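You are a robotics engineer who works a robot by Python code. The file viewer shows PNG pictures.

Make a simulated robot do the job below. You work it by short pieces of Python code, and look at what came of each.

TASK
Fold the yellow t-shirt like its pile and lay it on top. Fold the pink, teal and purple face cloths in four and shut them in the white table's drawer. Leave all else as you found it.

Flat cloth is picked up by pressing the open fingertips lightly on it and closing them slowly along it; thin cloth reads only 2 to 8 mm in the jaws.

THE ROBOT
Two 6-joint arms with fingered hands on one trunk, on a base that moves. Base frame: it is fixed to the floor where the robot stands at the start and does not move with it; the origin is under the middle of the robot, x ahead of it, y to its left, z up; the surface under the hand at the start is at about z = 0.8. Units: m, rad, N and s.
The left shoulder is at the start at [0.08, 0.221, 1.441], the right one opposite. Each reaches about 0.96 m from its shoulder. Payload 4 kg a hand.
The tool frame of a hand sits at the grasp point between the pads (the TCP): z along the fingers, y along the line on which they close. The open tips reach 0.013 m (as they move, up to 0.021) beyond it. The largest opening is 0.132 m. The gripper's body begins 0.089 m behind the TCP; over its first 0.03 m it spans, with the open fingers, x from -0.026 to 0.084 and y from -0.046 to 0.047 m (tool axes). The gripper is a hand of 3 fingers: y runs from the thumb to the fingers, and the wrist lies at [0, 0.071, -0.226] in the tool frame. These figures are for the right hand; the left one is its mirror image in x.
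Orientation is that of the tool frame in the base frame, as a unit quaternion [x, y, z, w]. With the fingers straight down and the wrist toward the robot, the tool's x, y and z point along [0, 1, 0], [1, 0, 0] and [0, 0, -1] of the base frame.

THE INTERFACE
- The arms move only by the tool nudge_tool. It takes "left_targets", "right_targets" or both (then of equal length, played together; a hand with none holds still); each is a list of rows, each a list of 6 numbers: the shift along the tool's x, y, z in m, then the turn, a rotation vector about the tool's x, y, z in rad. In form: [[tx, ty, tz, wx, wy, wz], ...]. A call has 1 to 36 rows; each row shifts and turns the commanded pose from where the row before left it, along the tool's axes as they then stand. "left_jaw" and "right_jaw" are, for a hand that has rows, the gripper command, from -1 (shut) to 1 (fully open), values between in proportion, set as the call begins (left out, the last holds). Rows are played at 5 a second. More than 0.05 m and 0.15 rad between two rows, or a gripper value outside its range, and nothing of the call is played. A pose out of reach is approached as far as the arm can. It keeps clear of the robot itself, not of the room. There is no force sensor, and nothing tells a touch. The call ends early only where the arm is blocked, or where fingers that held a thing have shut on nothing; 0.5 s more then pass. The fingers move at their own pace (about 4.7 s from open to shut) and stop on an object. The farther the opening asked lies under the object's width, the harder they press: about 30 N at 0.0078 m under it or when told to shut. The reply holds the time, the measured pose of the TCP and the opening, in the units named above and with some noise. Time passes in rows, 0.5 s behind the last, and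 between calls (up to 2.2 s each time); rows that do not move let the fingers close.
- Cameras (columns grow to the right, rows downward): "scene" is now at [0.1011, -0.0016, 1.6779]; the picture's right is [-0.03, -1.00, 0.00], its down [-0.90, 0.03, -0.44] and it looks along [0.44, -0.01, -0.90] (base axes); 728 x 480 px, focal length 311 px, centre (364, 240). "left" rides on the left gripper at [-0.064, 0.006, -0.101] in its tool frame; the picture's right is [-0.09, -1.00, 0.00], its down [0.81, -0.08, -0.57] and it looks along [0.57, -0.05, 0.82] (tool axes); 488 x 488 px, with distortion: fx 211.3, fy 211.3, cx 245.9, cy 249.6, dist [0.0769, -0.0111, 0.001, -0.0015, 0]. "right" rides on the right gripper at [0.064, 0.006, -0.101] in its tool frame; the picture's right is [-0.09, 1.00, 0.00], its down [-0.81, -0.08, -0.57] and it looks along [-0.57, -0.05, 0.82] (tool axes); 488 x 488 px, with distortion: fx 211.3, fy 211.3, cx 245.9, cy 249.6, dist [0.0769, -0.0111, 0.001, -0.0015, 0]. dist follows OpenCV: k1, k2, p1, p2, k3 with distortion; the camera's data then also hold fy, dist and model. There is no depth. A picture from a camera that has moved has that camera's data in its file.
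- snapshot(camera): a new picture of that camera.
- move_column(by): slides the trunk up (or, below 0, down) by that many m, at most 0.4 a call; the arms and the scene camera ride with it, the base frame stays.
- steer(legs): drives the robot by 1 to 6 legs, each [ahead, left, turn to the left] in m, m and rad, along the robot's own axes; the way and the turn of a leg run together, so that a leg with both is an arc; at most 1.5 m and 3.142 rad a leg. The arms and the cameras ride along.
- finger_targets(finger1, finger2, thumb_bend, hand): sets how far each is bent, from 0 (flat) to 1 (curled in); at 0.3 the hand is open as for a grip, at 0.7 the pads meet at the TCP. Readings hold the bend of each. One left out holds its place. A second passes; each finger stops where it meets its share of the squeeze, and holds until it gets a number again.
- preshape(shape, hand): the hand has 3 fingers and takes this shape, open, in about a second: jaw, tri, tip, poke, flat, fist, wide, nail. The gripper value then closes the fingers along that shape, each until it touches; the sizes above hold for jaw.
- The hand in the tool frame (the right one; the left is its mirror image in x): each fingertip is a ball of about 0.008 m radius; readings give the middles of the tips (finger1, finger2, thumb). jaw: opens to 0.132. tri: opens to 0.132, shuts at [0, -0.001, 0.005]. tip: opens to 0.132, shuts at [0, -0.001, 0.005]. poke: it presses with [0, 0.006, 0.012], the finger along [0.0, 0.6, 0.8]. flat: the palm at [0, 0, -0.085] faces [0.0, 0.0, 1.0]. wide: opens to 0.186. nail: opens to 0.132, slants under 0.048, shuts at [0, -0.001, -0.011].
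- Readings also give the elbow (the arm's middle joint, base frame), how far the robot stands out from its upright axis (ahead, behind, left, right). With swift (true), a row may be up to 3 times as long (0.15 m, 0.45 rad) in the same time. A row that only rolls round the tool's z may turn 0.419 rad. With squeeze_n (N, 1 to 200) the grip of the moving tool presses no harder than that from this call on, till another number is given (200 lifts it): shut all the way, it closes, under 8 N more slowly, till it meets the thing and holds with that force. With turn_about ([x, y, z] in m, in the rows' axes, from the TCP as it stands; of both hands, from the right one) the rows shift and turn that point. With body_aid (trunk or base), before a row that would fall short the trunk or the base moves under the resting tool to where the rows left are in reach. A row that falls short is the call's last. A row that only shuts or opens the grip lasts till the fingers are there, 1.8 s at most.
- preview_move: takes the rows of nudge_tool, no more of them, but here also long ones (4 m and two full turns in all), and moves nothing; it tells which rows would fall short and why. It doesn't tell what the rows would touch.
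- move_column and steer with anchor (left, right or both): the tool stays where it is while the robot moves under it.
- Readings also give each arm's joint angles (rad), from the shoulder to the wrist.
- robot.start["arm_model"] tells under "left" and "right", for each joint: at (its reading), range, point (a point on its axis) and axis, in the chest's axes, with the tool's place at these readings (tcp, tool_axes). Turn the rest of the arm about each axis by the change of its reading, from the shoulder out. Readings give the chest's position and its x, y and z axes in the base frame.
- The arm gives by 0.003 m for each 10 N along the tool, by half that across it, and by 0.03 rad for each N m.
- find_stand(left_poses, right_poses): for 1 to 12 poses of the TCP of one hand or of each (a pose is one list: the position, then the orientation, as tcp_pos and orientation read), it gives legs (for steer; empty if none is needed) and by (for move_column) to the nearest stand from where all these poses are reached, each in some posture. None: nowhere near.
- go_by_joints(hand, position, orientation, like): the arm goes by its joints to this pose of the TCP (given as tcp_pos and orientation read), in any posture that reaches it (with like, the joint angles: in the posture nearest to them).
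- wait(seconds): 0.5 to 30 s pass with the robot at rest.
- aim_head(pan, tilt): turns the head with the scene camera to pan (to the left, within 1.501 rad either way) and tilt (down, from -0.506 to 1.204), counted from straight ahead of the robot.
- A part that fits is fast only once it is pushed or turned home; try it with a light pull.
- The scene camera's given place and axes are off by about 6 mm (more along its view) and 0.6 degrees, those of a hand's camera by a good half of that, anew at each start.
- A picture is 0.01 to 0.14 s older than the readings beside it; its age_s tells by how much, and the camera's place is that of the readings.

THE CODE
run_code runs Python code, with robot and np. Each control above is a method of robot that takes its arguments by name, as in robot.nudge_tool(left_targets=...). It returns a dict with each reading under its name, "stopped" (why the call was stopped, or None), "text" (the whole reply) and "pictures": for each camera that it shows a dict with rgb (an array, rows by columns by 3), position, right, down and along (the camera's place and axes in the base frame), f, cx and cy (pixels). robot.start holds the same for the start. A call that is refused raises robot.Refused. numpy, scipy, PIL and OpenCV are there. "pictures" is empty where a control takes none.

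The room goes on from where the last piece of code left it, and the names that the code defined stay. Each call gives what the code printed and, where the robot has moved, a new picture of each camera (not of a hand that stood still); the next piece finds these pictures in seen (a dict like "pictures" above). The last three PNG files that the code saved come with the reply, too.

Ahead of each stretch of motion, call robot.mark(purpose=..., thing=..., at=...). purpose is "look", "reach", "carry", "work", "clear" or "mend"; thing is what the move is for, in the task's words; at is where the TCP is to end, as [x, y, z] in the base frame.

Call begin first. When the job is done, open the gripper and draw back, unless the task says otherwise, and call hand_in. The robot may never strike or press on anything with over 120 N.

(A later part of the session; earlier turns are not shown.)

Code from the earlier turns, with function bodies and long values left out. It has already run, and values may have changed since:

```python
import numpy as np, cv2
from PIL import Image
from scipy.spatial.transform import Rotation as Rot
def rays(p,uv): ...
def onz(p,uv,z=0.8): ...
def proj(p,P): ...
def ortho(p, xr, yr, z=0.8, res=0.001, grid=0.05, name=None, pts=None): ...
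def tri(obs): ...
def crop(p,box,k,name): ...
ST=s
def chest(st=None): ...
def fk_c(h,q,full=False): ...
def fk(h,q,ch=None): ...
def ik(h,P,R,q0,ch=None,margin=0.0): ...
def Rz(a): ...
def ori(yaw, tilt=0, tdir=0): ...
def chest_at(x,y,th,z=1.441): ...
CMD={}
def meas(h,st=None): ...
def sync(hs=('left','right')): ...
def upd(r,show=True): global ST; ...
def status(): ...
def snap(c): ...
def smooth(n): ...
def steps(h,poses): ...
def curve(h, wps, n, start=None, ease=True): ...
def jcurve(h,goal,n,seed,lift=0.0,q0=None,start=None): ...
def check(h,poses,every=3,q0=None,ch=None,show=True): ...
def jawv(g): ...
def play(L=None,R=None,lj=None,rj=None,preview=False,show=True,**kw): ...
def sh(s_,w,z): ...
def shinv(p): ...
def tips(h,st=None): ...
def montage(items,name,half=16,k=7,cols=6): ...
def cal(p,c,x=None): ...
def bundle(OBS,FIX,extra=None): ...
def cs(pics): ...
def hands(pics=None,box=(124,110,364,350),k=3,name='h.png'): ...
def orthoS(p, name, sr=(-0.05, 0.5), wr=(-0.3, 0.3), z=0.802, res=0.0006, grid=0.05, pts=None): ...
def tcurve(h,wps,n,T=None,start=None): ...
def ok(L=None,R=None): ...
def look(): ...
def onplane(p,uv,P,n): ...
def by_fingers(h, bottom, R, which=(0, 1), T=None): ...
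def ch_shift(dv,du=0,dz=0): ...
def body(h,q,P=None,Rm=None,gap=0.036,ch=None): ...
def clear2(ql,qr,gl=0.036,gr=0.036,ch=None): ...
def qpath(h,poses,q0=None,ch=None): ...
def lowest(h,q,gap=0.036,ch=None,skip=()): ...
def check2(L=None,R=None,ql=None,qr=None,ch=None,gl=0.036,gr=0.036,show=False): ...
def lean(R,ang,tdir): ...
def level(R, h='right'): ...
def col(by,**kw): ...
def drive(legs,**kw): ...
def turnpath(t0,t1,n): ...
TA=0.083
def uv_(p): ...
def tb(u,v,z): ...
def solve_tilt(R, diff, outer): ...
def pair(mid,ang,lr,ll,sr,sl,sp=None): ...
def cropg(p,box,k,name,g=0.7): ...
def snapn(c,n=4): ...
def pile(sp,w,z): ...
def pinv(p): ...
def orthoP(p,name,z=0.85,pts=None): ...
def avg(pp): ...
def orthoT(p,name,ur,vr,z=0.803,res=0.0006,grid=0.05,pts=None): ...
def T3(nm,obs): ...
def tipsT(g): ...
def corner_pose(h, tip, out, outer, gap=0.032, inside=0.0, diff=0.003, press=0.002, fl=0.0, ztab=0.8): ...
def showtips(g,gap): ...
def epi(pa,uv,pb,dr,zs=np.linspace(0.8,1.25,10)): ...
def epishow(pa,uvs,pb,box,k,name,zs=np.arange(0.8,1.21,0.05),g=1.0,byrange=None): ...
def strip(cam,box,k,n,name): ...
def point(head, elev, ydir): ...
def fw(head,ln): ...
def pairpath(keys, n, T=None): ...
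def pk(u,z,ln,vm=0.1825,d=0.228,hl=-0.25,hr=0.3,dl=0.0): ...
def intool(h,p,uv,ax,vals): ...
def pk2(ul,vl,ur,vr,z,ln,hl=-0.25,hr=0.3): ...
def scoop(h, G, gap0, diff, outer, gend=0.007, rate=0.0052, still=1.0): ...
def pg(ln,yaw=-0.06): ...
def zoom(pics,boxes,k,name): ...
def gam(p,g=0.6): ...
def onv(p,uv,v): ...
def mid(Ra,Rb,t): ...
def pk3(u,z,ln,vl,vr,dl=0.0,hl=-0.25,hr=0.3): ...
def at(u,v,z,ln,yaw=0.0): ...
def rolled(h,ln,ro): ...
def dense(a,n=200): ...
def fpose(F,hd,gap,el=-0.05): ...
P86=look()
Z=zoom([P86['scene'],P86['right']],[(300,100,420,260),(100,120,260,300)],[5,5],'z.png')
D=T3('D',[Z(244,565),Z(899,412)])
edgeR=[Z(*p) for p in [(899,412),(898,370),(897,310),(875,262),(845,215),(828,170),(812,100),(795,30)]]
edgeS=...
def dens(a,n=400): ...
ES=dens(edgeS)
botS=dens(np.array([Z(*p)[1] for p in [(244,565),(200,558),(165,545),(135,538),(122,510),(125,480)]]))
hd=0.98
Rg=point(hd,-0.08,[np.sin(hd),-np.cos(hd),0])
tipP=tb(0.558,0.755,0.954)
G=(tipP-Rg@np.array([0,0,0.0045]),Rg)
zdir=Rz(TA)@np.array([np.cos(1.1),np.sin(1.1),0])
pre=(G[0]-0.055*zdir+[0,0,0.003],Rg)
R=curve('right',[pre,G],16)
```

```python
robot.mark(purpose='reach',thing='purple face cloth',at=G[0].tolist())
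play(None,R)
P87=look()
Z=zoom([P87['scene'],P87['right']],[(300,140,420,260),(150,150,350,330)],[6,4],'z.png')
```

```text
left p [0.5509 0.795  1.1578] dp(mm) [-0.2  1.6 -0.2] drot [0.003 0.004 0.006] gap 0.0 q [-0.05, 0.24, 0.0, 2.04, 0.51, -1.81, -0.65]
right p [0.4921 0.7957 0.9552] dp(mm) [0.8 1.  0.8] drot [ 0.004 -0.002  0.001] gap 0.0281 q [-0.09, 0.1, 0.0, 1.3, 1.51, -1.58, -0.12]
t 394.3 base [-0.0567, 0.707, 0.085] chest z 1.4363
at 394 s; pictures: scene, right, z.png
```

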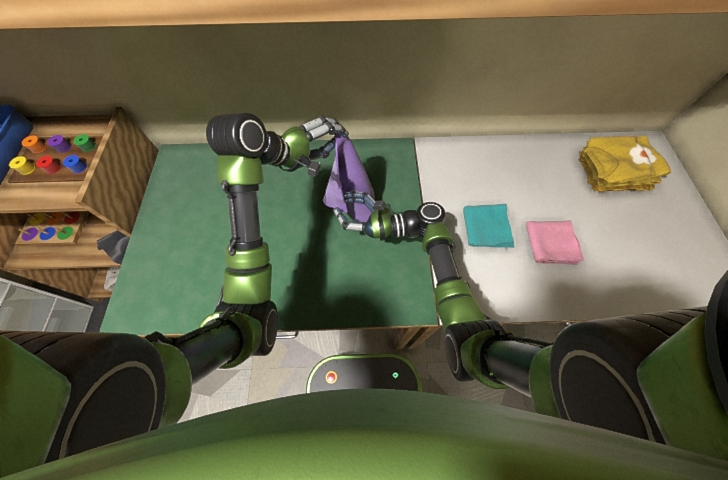

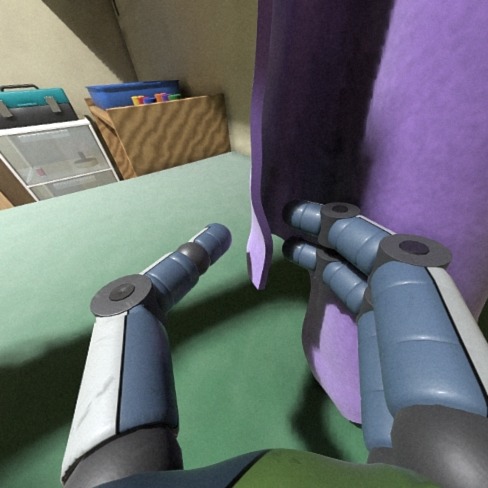

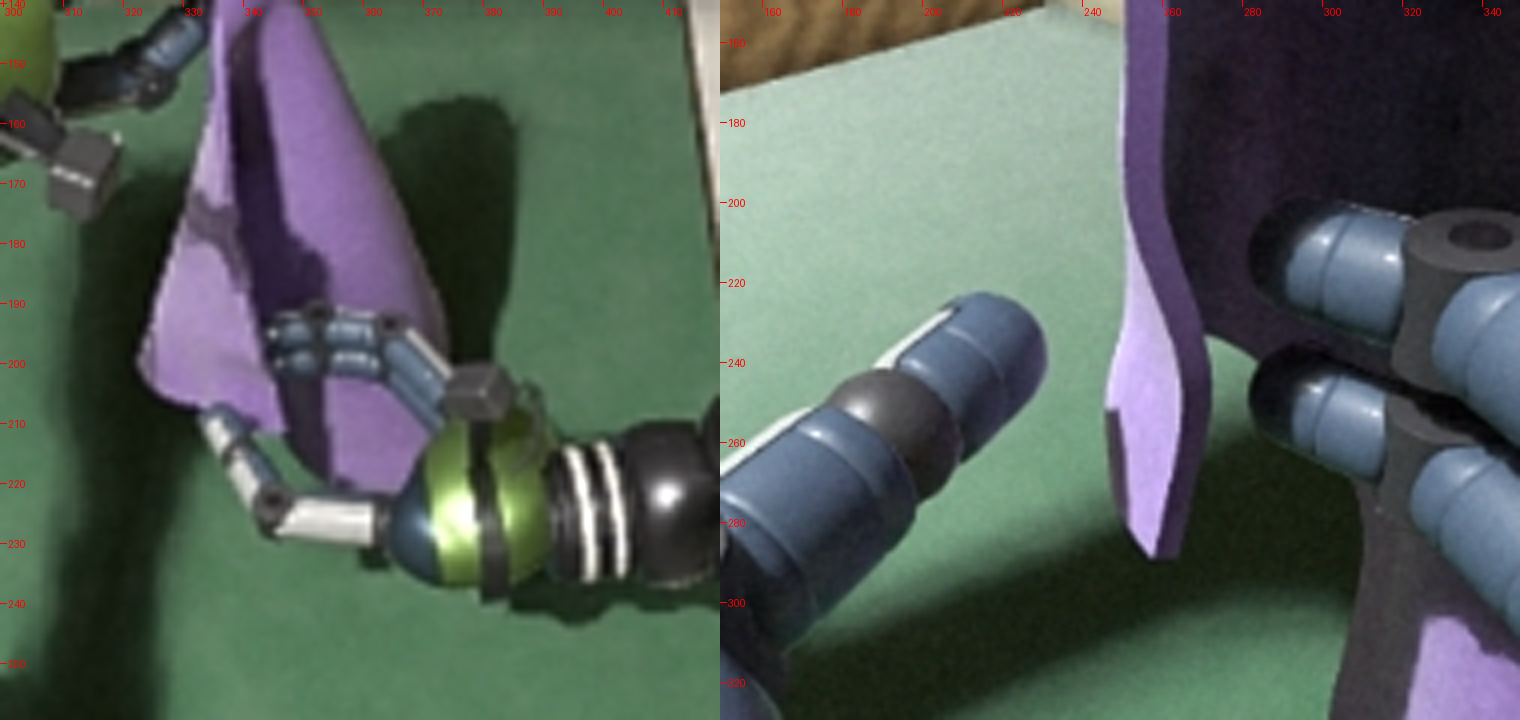

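```python
D2=T3('D',[Z(283,432),Z(1166,557)])
p,Rm=meas('right');print('in tool',np.round(Rm.T@(D2-p),4))
D3=T3('D3',[(P86['right'],np.array([159.3,201.9])),Z(1166,557)]);print(np.round(Rm.T@(D3-p),4))
ES=dens(np.array([Z(*p)[1] for p in [(283,432),(275,385),(265,340),(252,295),(243,240),(235,170),(231,100)]]))
for o in [Z(*p) for p in [(1185,470),(1197,400),(1190,320),(1160,240),(1145,170),(1143,60)]]:
    best=min((sum(np.abs(e).sum() for e in tri([o,(P87['scene'],s)])[1]),i) for i,s in enumerate(ES))
    X,e=tri([o,(P87['scene'],ES[best[1]])]);print(np.round(Rm.T@(X-p),4),best[0])
print(ST['right_fingertips'])
```

```text
D [0.551 0.742 0.927] [[0.0, 0.1], [0.3, -0.5]]
in tool [-0.0285  0.0017 -0.0092]
D3 [0.546 0.737 0.935] [[1.0, -0.6], [-2.4, 1.3]]
[-0.022   0.0001 -0.0168]
[-0.0146  0.0051 -0.0064] 0.2
[-0.0038  0.0073 -0.0046] 0.0
[ 0.0092  0.0067 -0.0051] 0.2
[ 0.0219  0.0035 -0.0079] 0.2
[ 0.0307  0.0022 -0.0091] 0.2
[ 0.0419  0.0029 -0.0082] 0.2
[[0.0125, 0.0219, 0.0048], [-0.0117, 0.0218, 0.005], [0.0001, -0.0228, 0.0037]]
at 394 s; pictures: none, as the robot has not moved
```

```python
p0,R0=CMD['right']
rows=[(p0+R0@np.array([0,0.002*t,0.005*t]),R0) for t in (0.5,1,1,1,1,1)]
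play(None,rows,rj=0.0)
P88=look()
Z=zoom([P88['scene'],P88['right']],[(300,140,420,260),(150,150,350,330)],[6,4],'z.png')
print(ST['right_fingertips'])
```

```text
left p [0.551  0.795  1.1578] dp(mm) [-0.1  1.6 -0.2] drot [0.003 0.004 0.006] gap 0.0 q [-0.05, 0.24, 0.0, 2.04, 0.51, -1.81, -0.65]
right p [0.4958 0.7992 0.9546] dp(mm) [0.3 1.1 0.6] drot [ 0.004 -0.004  0.003] gap 0.0 q [-0.09, 0.11, 0.0, 1.29, 1.51, -1.58, -0.13]
t 396.0 base [-0.0567, 0.707, 0.085] chest z 1.4363
[[0.0125, 0.006, 0.0067], [-0.0124, 0.0071, 0.0068], [-0.0003, -0.0078, 0.0062]]
at 396 s; pictures: scene, right, z.png
```

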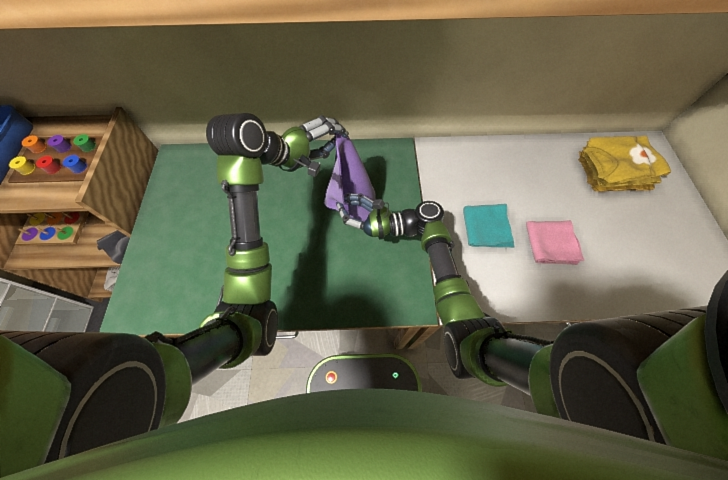

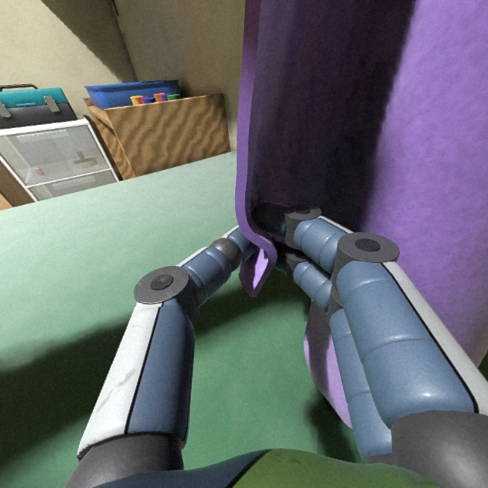

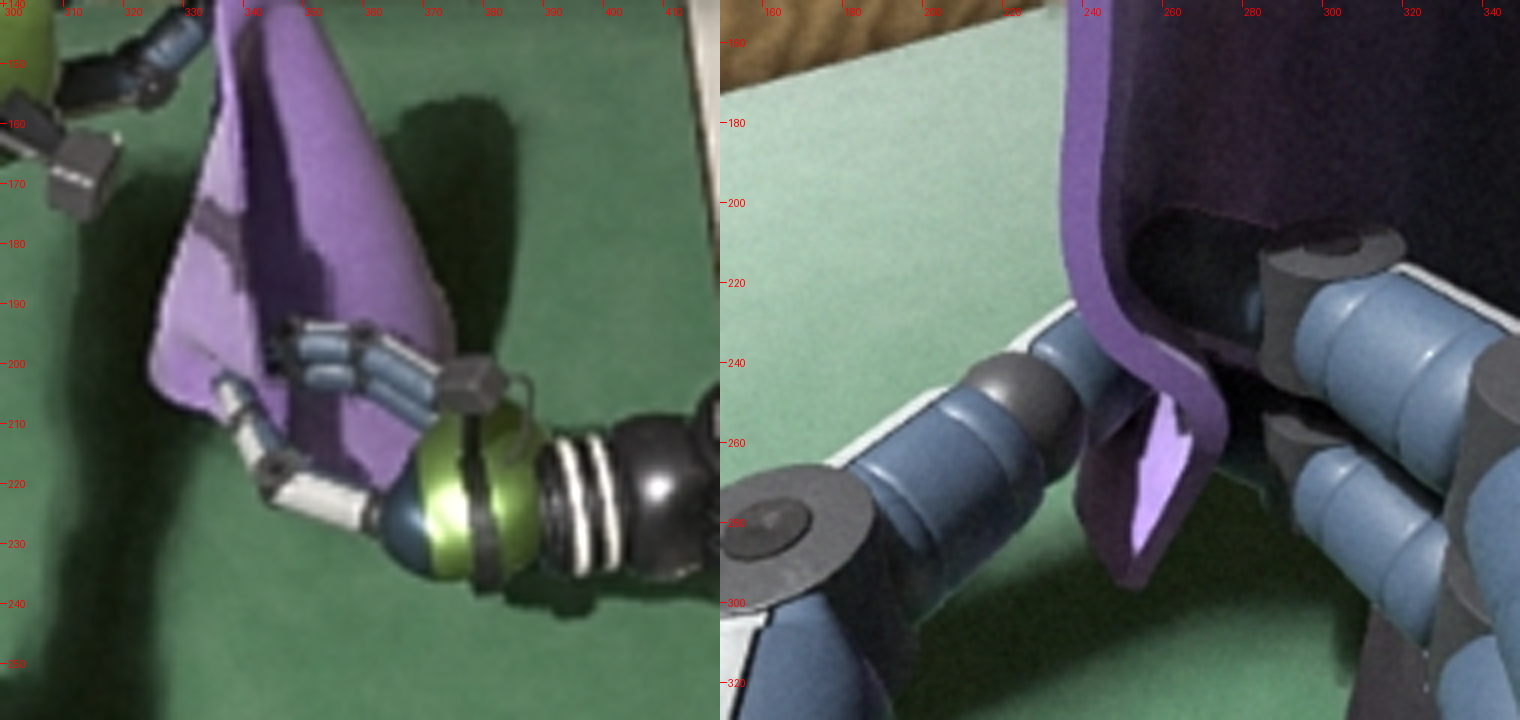

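```python
sync()
kE=pk3(0.535,1.12,1.27,0.773,0.552)
kM=((tb(0.585,0.775,1.17),mid(CMD['left'][1],kE[0][1],0.5)),(tb(0.535,0.635,1.02),mid(CMD['right'][1],kE[1][1],0.5)))
L,R=pairpath([kM,kE],22)
check2(L,R,gl=0.0,gr=0.0)
for a,b in list(zip(L,R))[::2]: print(np.round(uv_(a[0]),3),np.round(uv_(b[0]),3),round(np.linalg.norm(a[0]-b[0]),3))
print(np.abs(steps('right',R)).max(0),np.abs(steps('left',L)).max(0))
```

```text
left err 30.9mm@21 dq 0.15 margin 0.00(j5) low (1.002, 'fore') umax 0.636 vmin 0.517 top 1.26 end [-0.77, 0.36, 0.0, 1.24, -1.38, -2.01, 1.31]
right err 55.6mm@21 dq 0.07 margin 0.00(j5) low (0.912, 'wrist') umax 0.613 vmin 0.292 top 1.13 end [0.29, 0.31, 0.0, 1.28, 1.39, -2.01, -1.32]
clearance (0.019, 'wrist', 'finger') @ 21
[0.615 0.747 1.159] [0.56  0.753 0.955] 0.211
[0.612 0.753 1.164] [0.554 0.734 0.962] 0.211
[0.607 0.762 1.168] [0.547 0.706 0.974] 0.211
[0.6   0.769 1.17 ] [0.542 0.68  0.988] 0.211
[0.593 0.773 1.17 ] [0.537 0.656 1.003] 0.211
[0.585 0.775 1.17 ] [0.535 0.635 1.02 ] 0.211
[0.577 0.777 1.168] [0.533 0.614 1.037] 0.213
[0.567 0.779 1.161] [0.532 0.594 1.056] 0.215
[0.556 0.779 1.148] [0.532 0.575 1.078] 0.217
[0.544 0.777 1.133] [0.533 0.56  1.101] 0.219
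[0.536 0.774 1.121] [0.535 0.553 1.118] 0.221
[0.0082 0.0124 0.0139 0.0131 0.0429 0.0526] [0.0016 0.0068 0.0077 0.0021 0.1106 0.0244]
at 396 s; pictures: none, as the robot has not moved
```

```python
for k in ['kE','kM']: print(k)
seedL=[-0.05,0.24,0,1.6,0.0,-1.8,0.0];seedR=[0.2,-0.1,0,1.6,0.0,-1.8,0.0]
for dz in (0,):
  for (u,z,ln) in [(0.535,1.12,1.27),(0.535,1.12,1.1),(0.535,1.12,0.9),(0.56,1.12,1.27),(0.6,1.12,1.27),(0.49,1.07,1.05),(0.54,1.005,1.0),(0.62,0.94,0.92),(0.70,0.895,0.85)]:
    k=pk3(u,z,ln,0.773,0.552)
    a=ik('left',k[0][0],k[0][1],np.array(seedL),ch_shift(0,0,dz));b=ik('right',k[1][0],k[1][1],np.array(seedR),ch_shift(0,0,dz))
    print(dz,u,z,ln,np.round(a[0],2),round(a[1],4),np.round(b[0],2),round(b[1],4))
```

```text
kE
kM
0 0.535 1.12 1.27 [-0.77  0.36  0.    1.24 -1.38 -2.01  1.31] 0.0309 [ 0.29  0.31  0.    1.28  1.39 -2.01 -1.32] 0.0556
0 0.535 1.12 1.1 [-0.77  0.32  0.    1.3  -1.4  -2.01  1.11] 0.0435 [ 0.28  0.27  0.    1.35  1.41 -2.01 -1.12] 0.0681
0 0.535 1.12 0.9 [-0.76  0.28  0.    1.38 -1.43 -2.01  0.86] 0.057 [ 0.28  0.23  0.    1.44  1.45 -2.01 -0.87] 0.0814
0 0.56 1.12 1.27 [-0.75  0.44  0.    1.13 -1.35 -2.01  1.34] 0.0195 [ 0.28  0.4   0.    1.15  1.36 -2.01 -1.37] 0.0496
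0 0.6 1.12 1.27 [-0.72  0.57  0.    0.94 -1.31 -2.01  1.4 ] 0.0003 [ 0.27  0.6   0.    0.83  1.28 -2.01 -1.51] 0.037
0 0.49 1.07 1.05 [-0.82  0.23  0.    1.28 -1.33 -2.01  1.21] 0.0591 [ 0.3   0.16  0.    1.36  1.35 -2.01 -1.2 ] 0.0736
0 0.54 1.005 1.0 [-0.79  0.53  0.    0.65 -1.13 -2.01  1.51] 0.012 [ 0.33  0.82  0.    0.03  0.94 -1.96 -1.86] 0.0197
0 0.62 0.94 0.92 [-0.71  0.73  0.    0.21 -1.09 -1.78  1.58] 0.046 [ 0.31  0.75  0.    0.21  0.99 -1.87 -1.63] 0.0557
0 0.7 0.895 0.85 [-0.63  0.74  0.    0.21 -1.13 -1.63  1.43] 0.1038 [ 0.28  0.77  0.    0.21  1.01 -1.75 -1.47] 0.1223
at 396 s; pictures: none, as the robot has not moved
```

```python
R0=np.array([[0,1,0],[1,0,0],[0,0,-1]],float).T
print('check',Rot.from_matrix(fw(-0.95,1.35)@meas('left')[1].T).magnitude())
kE=pk3(0.535,1.12,1.27,0.773,0.552)
kM=((tb(0.585,0.775,1.17),mid(CMD['left'][1],kE[0][1],0.5)),(tb(0.535,0.635,1.02),mid(CMD['right'][1],kE[1][1],0.5)))
L,R=pairpath([kM,kE],20)
check2(L,R,gl=0.0,gr=0.0)
print(np.abs(steps('right',R)).max(0),np.abs(steps('left',L)).max(0))
print(np.round(Rz(-TA)@CMD['right'][1],2));print(np.round(Rz(-TA)@kE[1][1],2))
```

```text
check 0.007839151595402088
left err 0.0mm@19 dq 0.06 margin 0.17(j5) low (1.0, 'fore') umax 0.636 vmin 0.715 top 1.26 end [-0.4, -0.09, 0.0, 2.37, -0.08, -1.72, 0.11]
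right err 0.0mm@10 dq 0.10 margin 0.14(j3) low (0.917, 'wrist') umax 0.582 vmin 0.410 top 1.02 end [-0.01, -0.14, 0.0, 2.42, 0.16, -1.73, -0.22]
clearance (0.111, 'cam', 'cam') @ 19
[0.0047 0.0133 0.0157 0.0206 0.0402 0.0807] [0.0038 0.0103 0.006  0.0042 0.0394 0.0106]
[[ 0.04  0.83  0.55]
 [ 0.06 -0.55  0.83]
 [ 1.    0.   -0.07]]
[[-0.3   0.28  0.91]
 [ 0.96  0.09  0.28]
 [-0.    0.96 -0.3 ]]
at 396 s; pictures: none, as the robot has not moved
```

```python
robot.mark(purpose='work',thing='purple face cloth',at=kE[1][0].tolist())
play(L,R)
P89=look()
Z=zoom([P89['scene']],[(280,120,480,300)],[6],'z.png')
```

```text
left p [0.4693 0.814  1.1201] dp(mm) [ 0.2 -0.7  0.1] drot [-0.005 -0.004 -0.009] gap 0.0 q [-0.4, -0.1, 0.0, 2.38, -0.07, -1.7, 0.11]
right p [0.4869 0.5942 1.12  ] dp(mm) [-0.5 -0.3  0. ] drot [ 0.004  0.004 -0.005] gap 0.0 q [-0.02, -0.15, 0.0, 2.44, 0.16, -1.73, -0.21]
t 400.9 base [-0.0567, 0.707, 0.085] chest z 1.4364
at 401 s; pictures: scene, right, left, z.png
```

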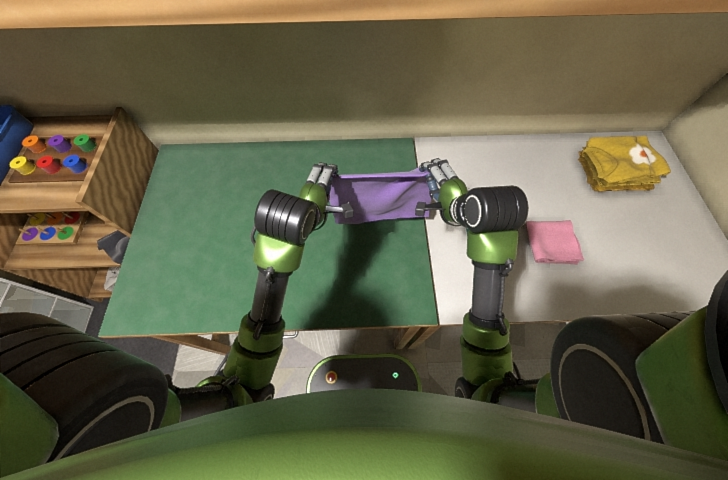

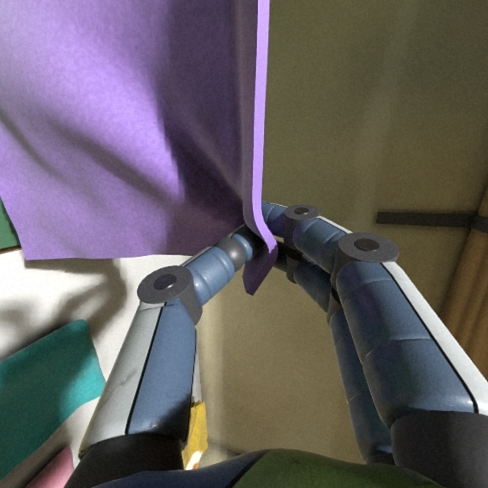

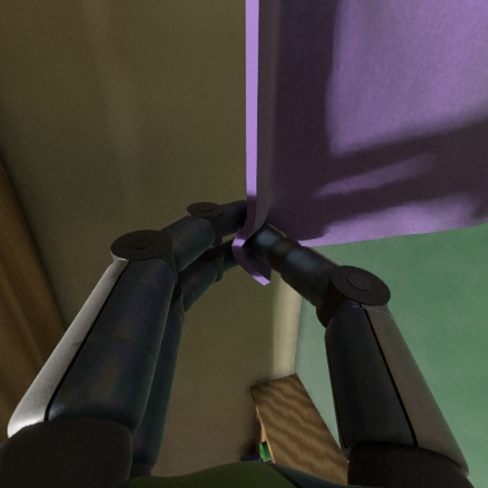

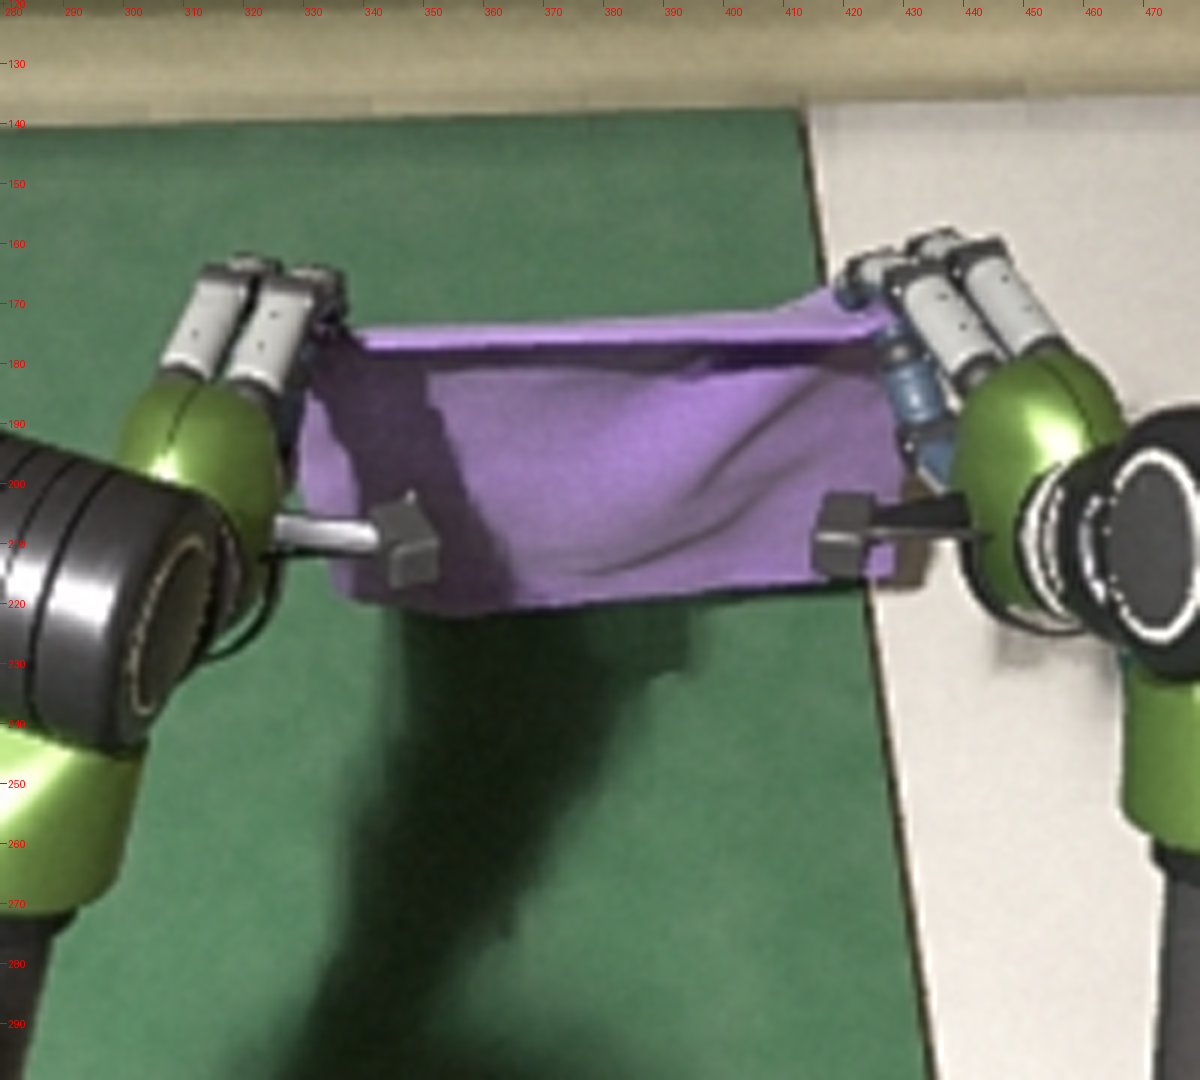

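```python
BR=T3('BR',[Z(893,575),(P89['right'],np.array([22.,258.]))])
keys=[pk3(u,z,ln,0.776,0.557) for u,z,ln in [(0.49,1.07,1.05),(0.54,1.005,1.0),(0.62,0.94,0.92),(0.70,0.895,0.85)]]
L,R=pairpath(keys,22,T=[0.2,0.48,0.75,1])
check2(L,R,gl=0.0,gr=0.0)
print(np.abs(steps('right',R)).max(0),np.abs(steps('left',L)).max(0))
```

```text
BR [0.526 0.52  0.937] [[-1.2, 0.5], [3.8, 3.7]]
left err 0.0mm@1 dq 0.09 margin 0.12(j5) low (0.878, 'tip') umax 0.720 vmin 0.712 top 1.18 end [-0.25, 0.37, 0.0, 1.29, 0.0, -1.51, -0.0]
right err 0.0mm@1 dq 0.09 margin 0.11(j3) low (0.878, 'tip') umax 0.720 vmin 0.420 top 1.18 end [-0.06, 0.34, 0.0, 1.35, 0.04, -1.54, -0.24]
clearance (0.096, 'cam', 'cam') @ 19
[0.0054 0.0164 0.0205 0.0579 0.     0.    ] [0.0042 0.0166 0.0207 0.0579 0.     0.    ]
at 401 s; pictures: none, as the robot has not moved
```

```python
P90=look()
for P in (P89,P90):
    o=np.array(P['right']['position']);d=rays(P['right'],np.array([22.,258.]))[0]
    print([np.round(uv_(o+d*t),3).tolist() for t in (0.2,0.25,0.3,0.35)])
o=np.array(P89['scene']['position']);d=rays(P89['scene'],np.array(Z(893,575)[1]))[0]
print([np.round(uv_(o+d*(z-o[2])/d[2]),3).tolist() for z in (0.94,0.9,0.86)])
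Z=zoom([P90['scene'],P90['right'],P90['left']],[(300,150,460,250),(0,100,160,300),(388,100,488,300)],[5,3,3],'z.png')
```

```text
[[0.507, 0.535, 0.976], [0.527, 0.522, 0.932], [0.547, 0.51, 0.888], [0.567, 0.497, 0.844]]
[[0.507, 0.535, 0.976], [0.527, 0.522, 0.932], [0.547, 0.51, 0.888], [0.568, 0.497, 0.844]]
[[0.525, 0.517, 0.94], [0.549, 0.507, 0.9], [0.572, 0.497, 0.86]]
at 402 s; pictures: z.png
```

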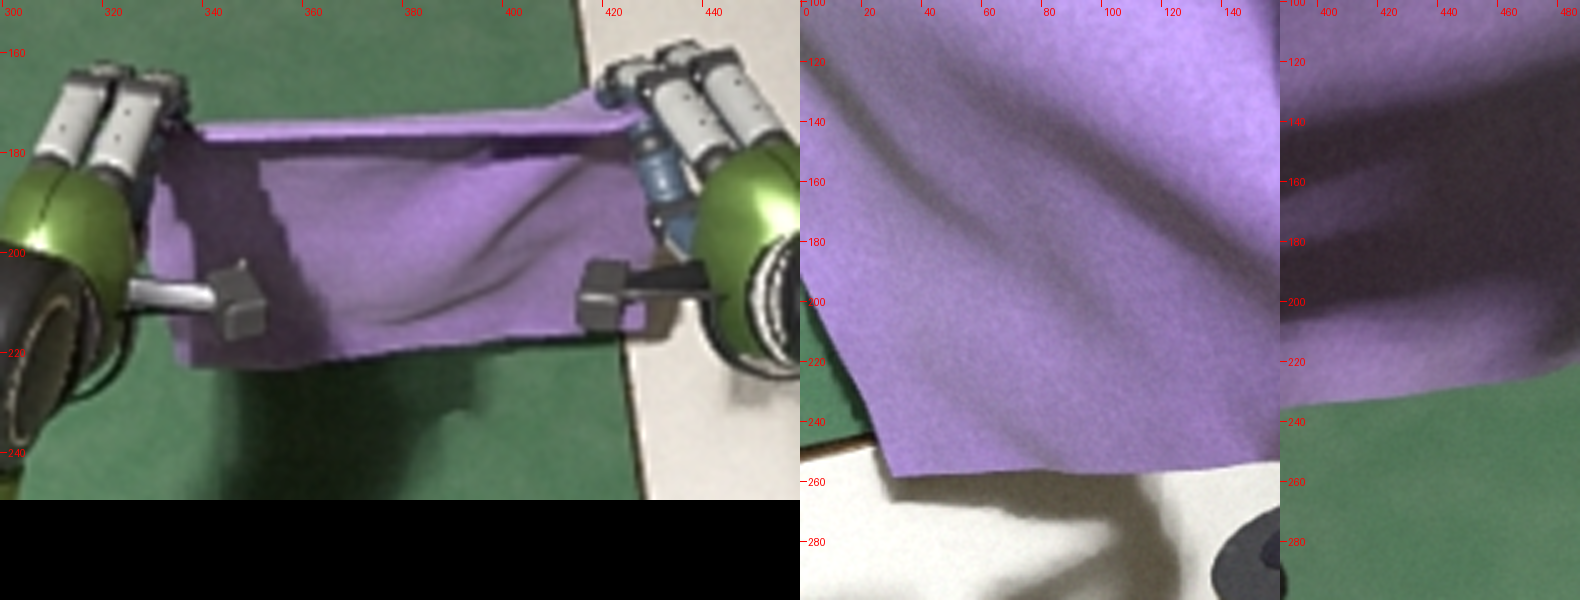

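```python
for z in (0.85,0.87):
    print([np.round(uv_(onz(P90['scene'],np.array(Z(*p)[1]),z)[0] if np.ndim(onz(P90['scene'],np.array(Z(*p)[1]),z))>1 else onz(P90['scene'],np.array(Z(*p)[1]),z)),3) for p in [(190,365),(645,330),(285,368)]])
print(uv_(meas('left')[0]),uv_(meas('right')[0]))
```

```text
[array([0.56 , 0.773, 0.85 ]), array([0.577, 0.494, 0.85 ]), array([0.557, 0.715, 0.85 ])]
[array([0.549, 0.772, 0.87 ]), array([0.566, 0.499, 0.87 ]), array([0.545, 0.715, 0.87 ])]
[0.535 0.772 1.12 ] [0.534 0.552 1.12 ]
at 402 s; pictures: none, as the robot has not moved
```

```python
keys=[pk3(u,z,ln,vl,vl-0.22) for u,z,ln,vl in [(0.485,1.07,1.05,0.798),(0.535,1.005,1.0,0.795),(0.62,0.94,0.92,0.786),(0.70,0.895,0.85,0.778)]]
L,R=pairpath(keys,22,T=[0.22,0.48,0.75,1])
check2(L,R,gl=0.0,gr=0.0)
robot.mark(purpose='work',thing='purple face cloth',at=keys[-1][1][0].tolist())
play(L,R)
P91=look()
orthoT(P91['scene'],'o.png',(0.35,0.8),(0.42,0.92))
```

```text
left err 0.0mm@1 dq 0.10 margin 0.12(j5) low (0.878, 'tip') umax 0.720 vmin 0.714 top 1.18 end [-0.24, 0.37, 0.0, 1.29, 0.0, -1.52, -0.01]
right err 0.0mm@1 dq 0.09 margin 0.10(j3) low (0.878, 'tip') umax 0.720 vmin 0.420 top 1.18 end [-0.06, 0.34, 0.0, 1.35, 0.04, -1.54, -0.24]
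clearance (0.097, 'cam', 'cam') @ 19
left p [0.6336 0.8324 0.895 ] dp(mm) [ 0.5 -1.   0. ] drot [ 0.002 -0.001 -0.003] gap 0.0 q [-0.25, 0.36, 0.0, 1.32, -0.0, -1.52, -0.01]
right p [0.6506 0.6134 0.8946] dp(mm) [-0.7 -0.7 -0.4] drot [ 0.003 -0.    -0.005] gap 0.0 q [-0.06, 0.32, 0.0, 1.38, 0.04, -1.55, -0.23]
t 407.3 base [-0.0567, 0.707, 0.085] chest z 1.4363
at 407 s; pictures: scene, right, left, o.png
```

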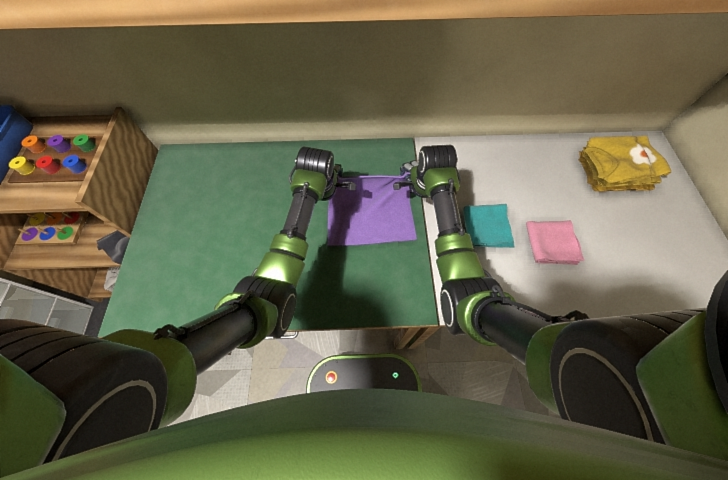

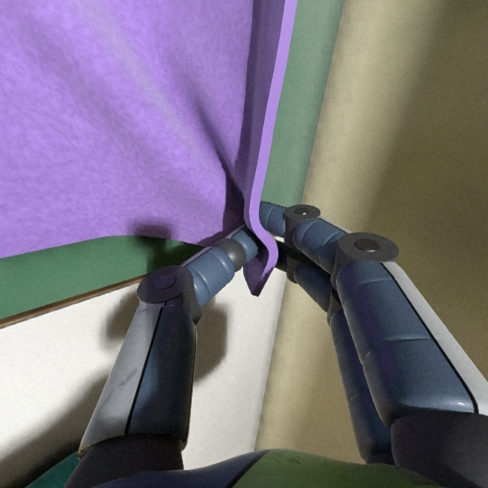

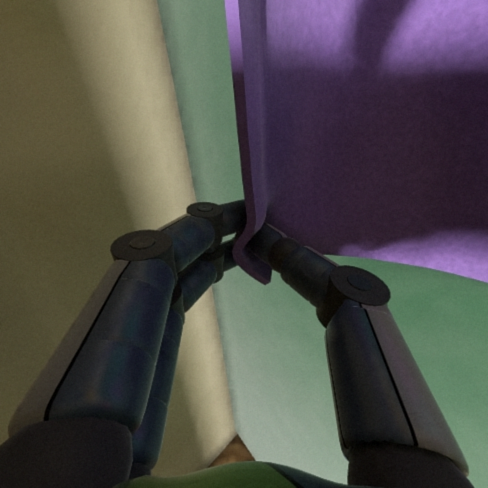

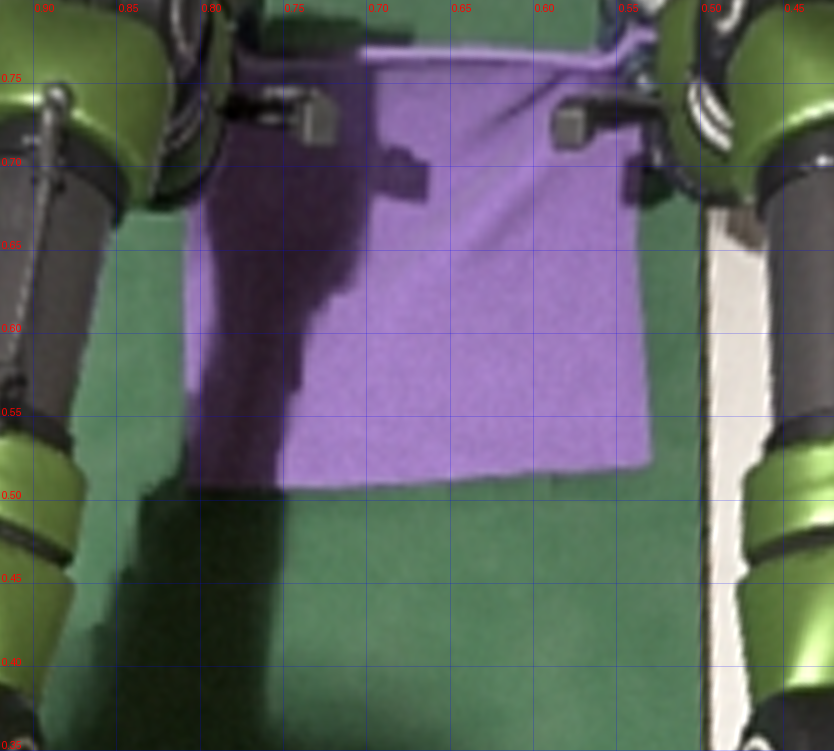

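```python
keys=[pk2(0.64,0.780,0.648,0.560,0.892,0.85),pk2(0.575,0.781,0.587,0.561,0.867,0.85),pk2(0.534,0.781,0.548,0.561,0.834,0.85)]
L,R=pairpath(keys,14,T=[0.33,0.7,1])
check2(L,R,gl=0.0,gr=0.0)
check2(L,R,gl=0.034,gr=0.034)
```

```text
left err 0.0mm@13 dq 0.06 margin 0.42(j5) low (0.817, 'tip') umax 0.717 vmin 0.714 top 1.16 end [-0.35, -0.07, 0.0, 1.68, -0.01, -1.46, 0.1]
right err 0.0mm@0 dq 0.05 margin 0.41(j5) low (0.82, 'tip') umax 0.718 vmin 0.420 top 1.15 end [-0.1, -0.08, 0.0, 1.7, 0.03, -1.47, -0.2]
clearance (0.097, 'cam', 'cam') @ 0
left err 0.0mm@13 dq 0.06 margin 0.42(j5) low (0.804, 'tip') umax 0.728 vmin 0.714 top 1.16 end [-0.35, -0.07, 0.0, 1.68, -0.01, -1.46, 0.1]
right err 0.0mm@0 dq 0.05 margin 0.41(j5) low (0.807, 'tip') umax 0.729 vmin 0.420 top 1.15 end [-0.1, -0.08, 0.0, 1.7, 0.03, -1.47, -0.2]
clearance (0.097, 'cam', 'cam') @ 0
at 407 s; pictures: none, as the robot has not moved
```

```python
robot.mark(purpose='work',thing='purple face cloth',at=keys[-1][1][0].tolist())
play(L,R)
P92=look()
orthoT(P92['scene'],'o.png',(0.35,0.8),(0.42,0.92),z=0.81)
```

```text
left p [0.468  0.822  0.8338] dp(mm) [ 0.6 -0.6 -0.2] drot [ 0.002 -0.001 -0.003] gap 0.0 q [-0.35, -0.08, 0.0, 1.69, -0.02, -1.46, 0.1]
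right p [0.499  0.6042 0.837 ] dp(mm) [-0.6 -0.3  0. ] drot [ 0.003 -0.003 -0.006] gap 0.0 q [-0.1, -0.09, 0.0, 1.72, 0.03, -1.47, -0.2]
t 410.6 base [-0.0567, 0.707, 0.085] chest z 1.4363
at 411 s; pictures: scene, right, left, o.png
```

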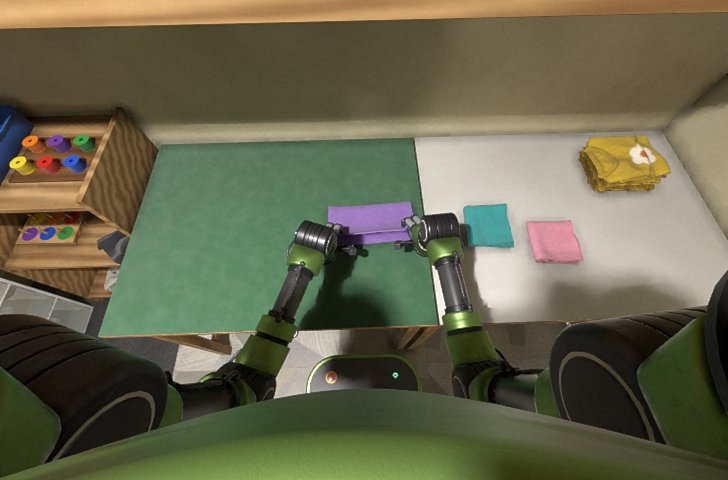

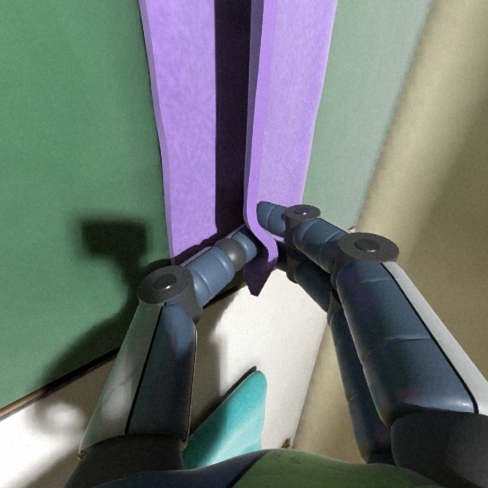

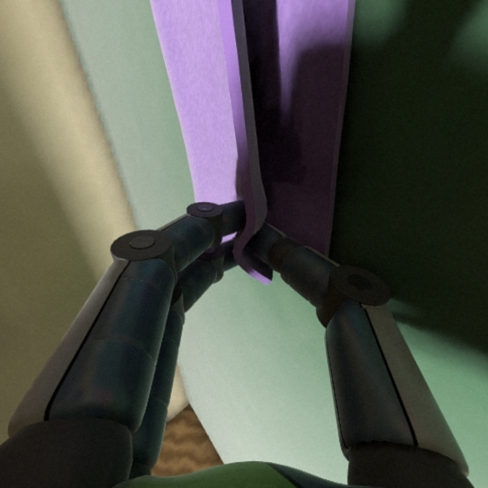

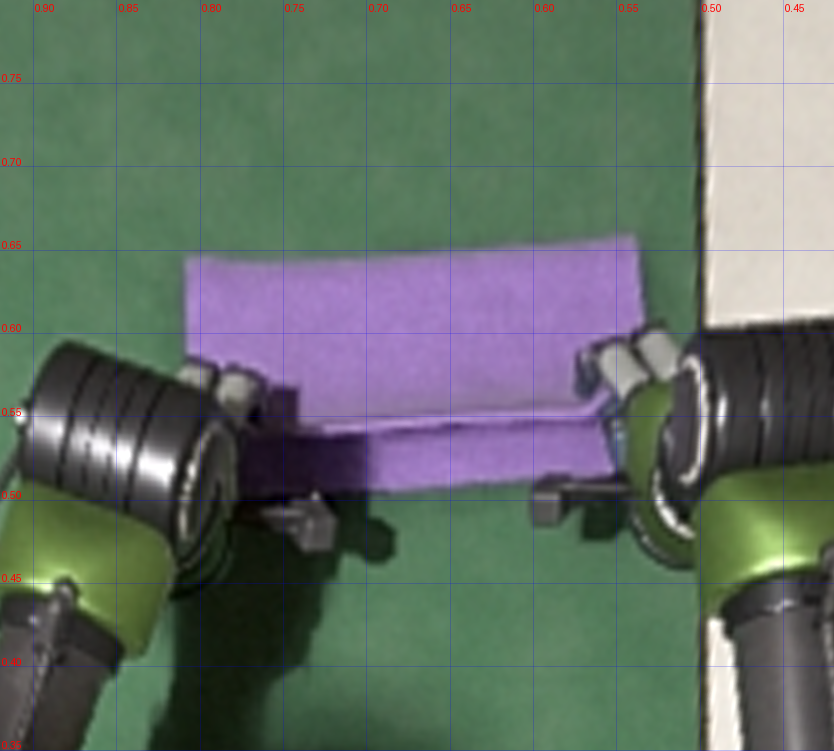

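```python
k1=pk2(0.528,0.781,0.542,0.561,0.834,0.85)
L,R=pairpath([k1],2)
play(L,R,show=False)
keys=[pk2(0.527,0.782,0.541,0.560,0.838,0.85),pk2(0.50,0.786,0.514,0.556,0.843,0.85),pk2(0.468,0.79,0.482,0.552,0.85,0.85)]
L,R=pairpath(keys,10,T=[0.4,0.72,1])
check2(L,R,gl=0.034,gr=0.034)
robot.mark(purpose='clear',thing='purple face cloth',at=keys[-1][1][0].tolist())
play(L,R,lj=0.034,rj=0.034)
P93=look()
orthoT(P93['scene'],'o.png',(0.35,0.8),(0.42,0.92),z=0.808)
```

```text
left err 0.0mm@9 dq 0.04 margin 0.51(j5) low (0.804, 'tip') umax 0.559 vmin 0.717 top 0.00 end [-0.39, -0.24, 0.0, 1.89, -0.02, -1.5, 0.14]
right err 0.0mm@4 dq 0.04 margin 0.50(j5) low (0.807, 'tip') umax 0.573 vmin 0.420 top 0.89 end [-0.09, -0.26, 0.0, 1.91, 0.03, -1.51, -0.21]
clearance (0.097, 'cam', 'cam') @ 0
left p [0.4024 0.8267 0.8493] dp(mm) [ 1.5  0.6 -0.7] drot [ 0.002 -0.001 -0.003] gap 0.0338 q [-0.4, -0.25, 0.0, 1.89, -0.02, -1.49, 0.14]
right p [0.4339 0.5896 0.8523] dp(mm) [-0.7 -0.5 -0.7] drot [ 0.003 -0.    -0.005] gap 0.0349 q [-0.09, -0.27, 0.0, 1.92, 0.03, -1.5, -0.21]
t 414.8 base [-0.0567, 0.707, 0.085] chest z 1.4363
at 415 s; pictures: scene, right, left, o.png
```

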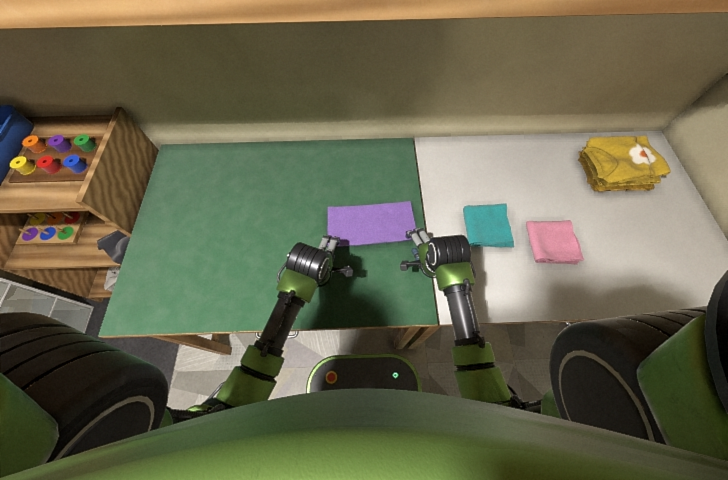

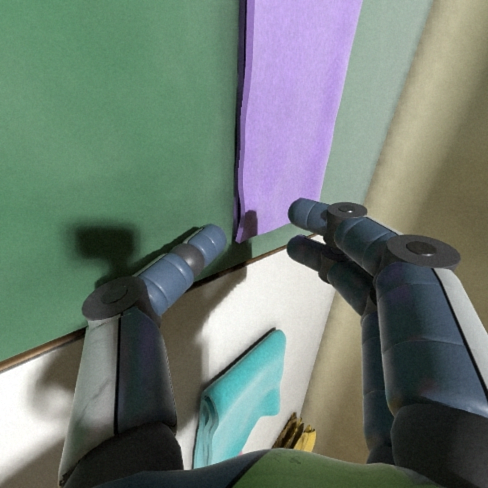

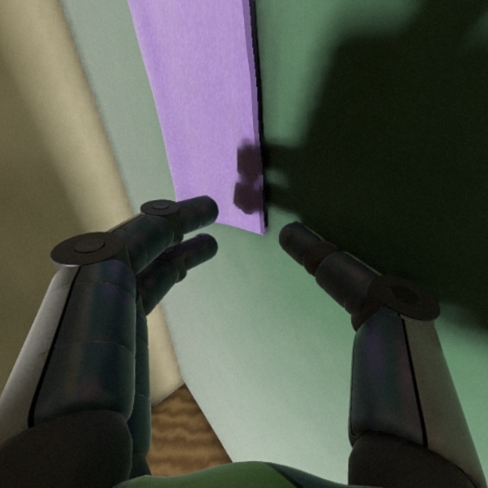

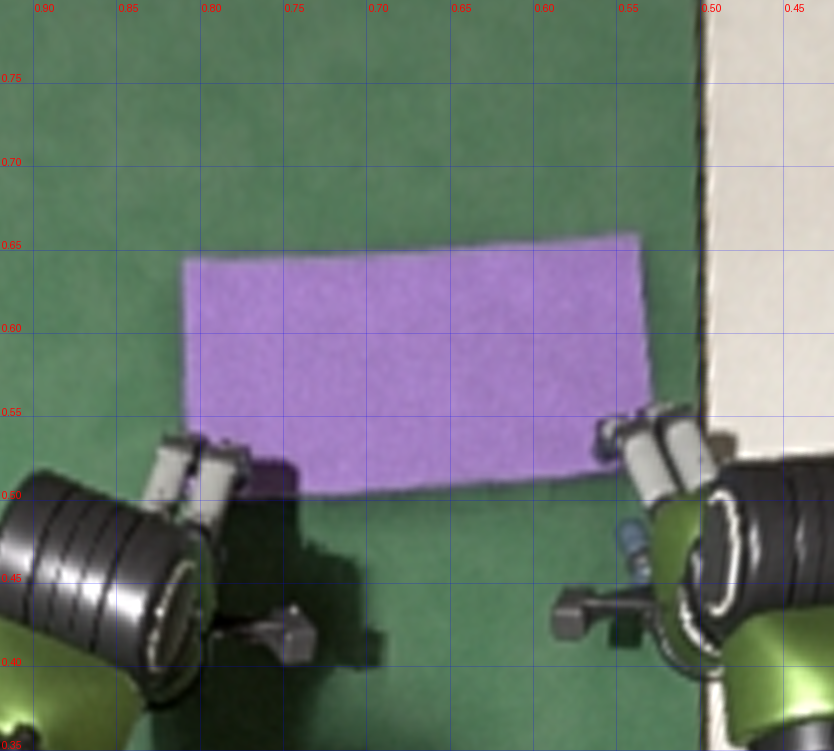

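```python
sync()
G=corner_pose('right',(0.574,0.811),np.pi/2,'thumb',gap=0.034,inside=-0.008,diff=0.007,press=0.002)
print(uv_(G[0]),np.round(Rz(-TA)@G[1],2))
pre=(G[0]+[0,0,0.035],G[1])
qg,e=ik('right',G[0],G[1],np.array([0.3,0.3,0,1.3,0,-1.5,1.5]));print(np.round(qg,2),e)
qg2,e=ik('right',G[0],G[1],np.array([0.3,0.3,0,1.3,0,-1.5,-1.5]));print(np.round(qg2,2),e)
WL=(tb(0.55,0.99,0.93),fw(-np.pi/2+0.1,0.45))
ql,e=ik('left',WL[0],WL[1],np.array(ST['left_joint angles']));print(np.round(ql,2),e)
```

```text
[0.574 0.794 0.814] [[ 1.   -0.   -0.  ]
 [-0.   -0.99 -0.15]
 [ 0.    0.15 -0.99]]
[-0.5   0.56  0.    0.85  0.52 -1.18  1.92] 1.8726349226003761e-13
[-0.5   0.56  0.    0.85  0.52 -1.18  1.92] 2.0282297739960365e-10
[ 0.19  0.28  0.    1.62 -0.26 -1.87 -1.75] 4.716248792251766e-11
at 415 s; pictures: none, as the robot has not moved
```

```python
WL=(tb(0.54,1.0,0.92),fw(-np.pi/2+0.1,0.45))
n=20
L=tcurve('left',[((tb(0.465,0.88,0.90)),mid(CMD['left'][1],WL[1],0.35)),WL],15,T=[0.4,1])
R=tcurve('right',[(tb(0.49,0.60,0.895),mid(CMD['right'][1],G[1],0.3)),(tb(0.56,0.76,0.875),mid(CMD['right'][1],G[1],0.9)),(G[0]+[0,0,0.022],G[1]),G],24,T=[0.26,0.68,0.86,1])
check2(L,R,gl=0.045,gr=0.034)
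print(np.abs(steps('right',R)).max(0),np.abs(steps('left',L)).max(0), np.linalg.norm(steps('right',R)[:,3:],axis=1).max(),np.linalg.norm(steps('left',L)[:,3:],axis=1).max())
print([round(float((np.array(tipsT(0.034))@r[1].T+r[0])[:,2].min()-0.008),3) for r in R])
```

```text
left err 0.0mm@14 dq 0.17 margin 0.11(j5) low (0.817, 'tip') umax 0.595 vmin 0.731 top 1.21 end [0.22, 0.26, 0.0, 1.63, -0.26, -1.85, -1.77]
right err 0.0mm@0 dq 0.17 margin 0.20(j5) low (0.797, 'tip') umax 0.659 vmin 0.420 top 1.18 end [-0.5, 0.56, 0.0, 0.85, 0.52, -1.18, 1.92]
clearance (0.107, 'tip', 'palm') @ 18
[0.0218 0.0131 0.0108 0.0326 0.062  0.1129] [0.0191 0.008  0.0137 0.0315 0.0671 0.0879] 0.13284819738950562 0.11499620651996999
[0.824, 0.83, 0.84, 0.851, 0.859, 0.865, 0.868, 0.869, 0.869, 0.869, 0.868, 0.867, 0.865, 0.863, 0.86, 0.857, 0.849, 0.837, 0.825, 0.816, 0.808, 0.802, 0.799, 0.798]
at 415 s; pictures: none, as the robot has not moved
```

```python
robot.mark(purpose='reach',thing='purple face cloth',at=G[0].tolist())
play(L,R,lj=0.05)
P94=look()
print(np.round([uv_(t) for t in tips('right')],4))
Z=zoom([P94['right'],P94['left']],[(150,150,350,330),(140,120,380,330)],[4,3],'z.png')
```

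```text
left p [0.4554 1.0404 0.9196] dp(mm) [ 0.2 -0.9 -0.4] drot [-0.004 -0.    -0.002] gap 0.05 q [0.22, 0.24, 0.0, 1.65, -0.25, -1.85, -1.77]
right p [0.5065 0.8412 0.8179] dp(mm) [0.3 2.4 4. ] drot [ 0.006 -0.001  0.001] gap 0.0331 q [-0.5, 0.54, 0.0, 0.91, 0.52, -1.2, 1.94]
t 420.9 base [-0.0567, 0.707, 0.085] chest z 1.4363
[[0.586 0.772 0.816]
 [0.562 0.771 0.817]
 [0.574 0.821 0.81 ]]
at 421 s; pictures: scene, right, left, z.png
```

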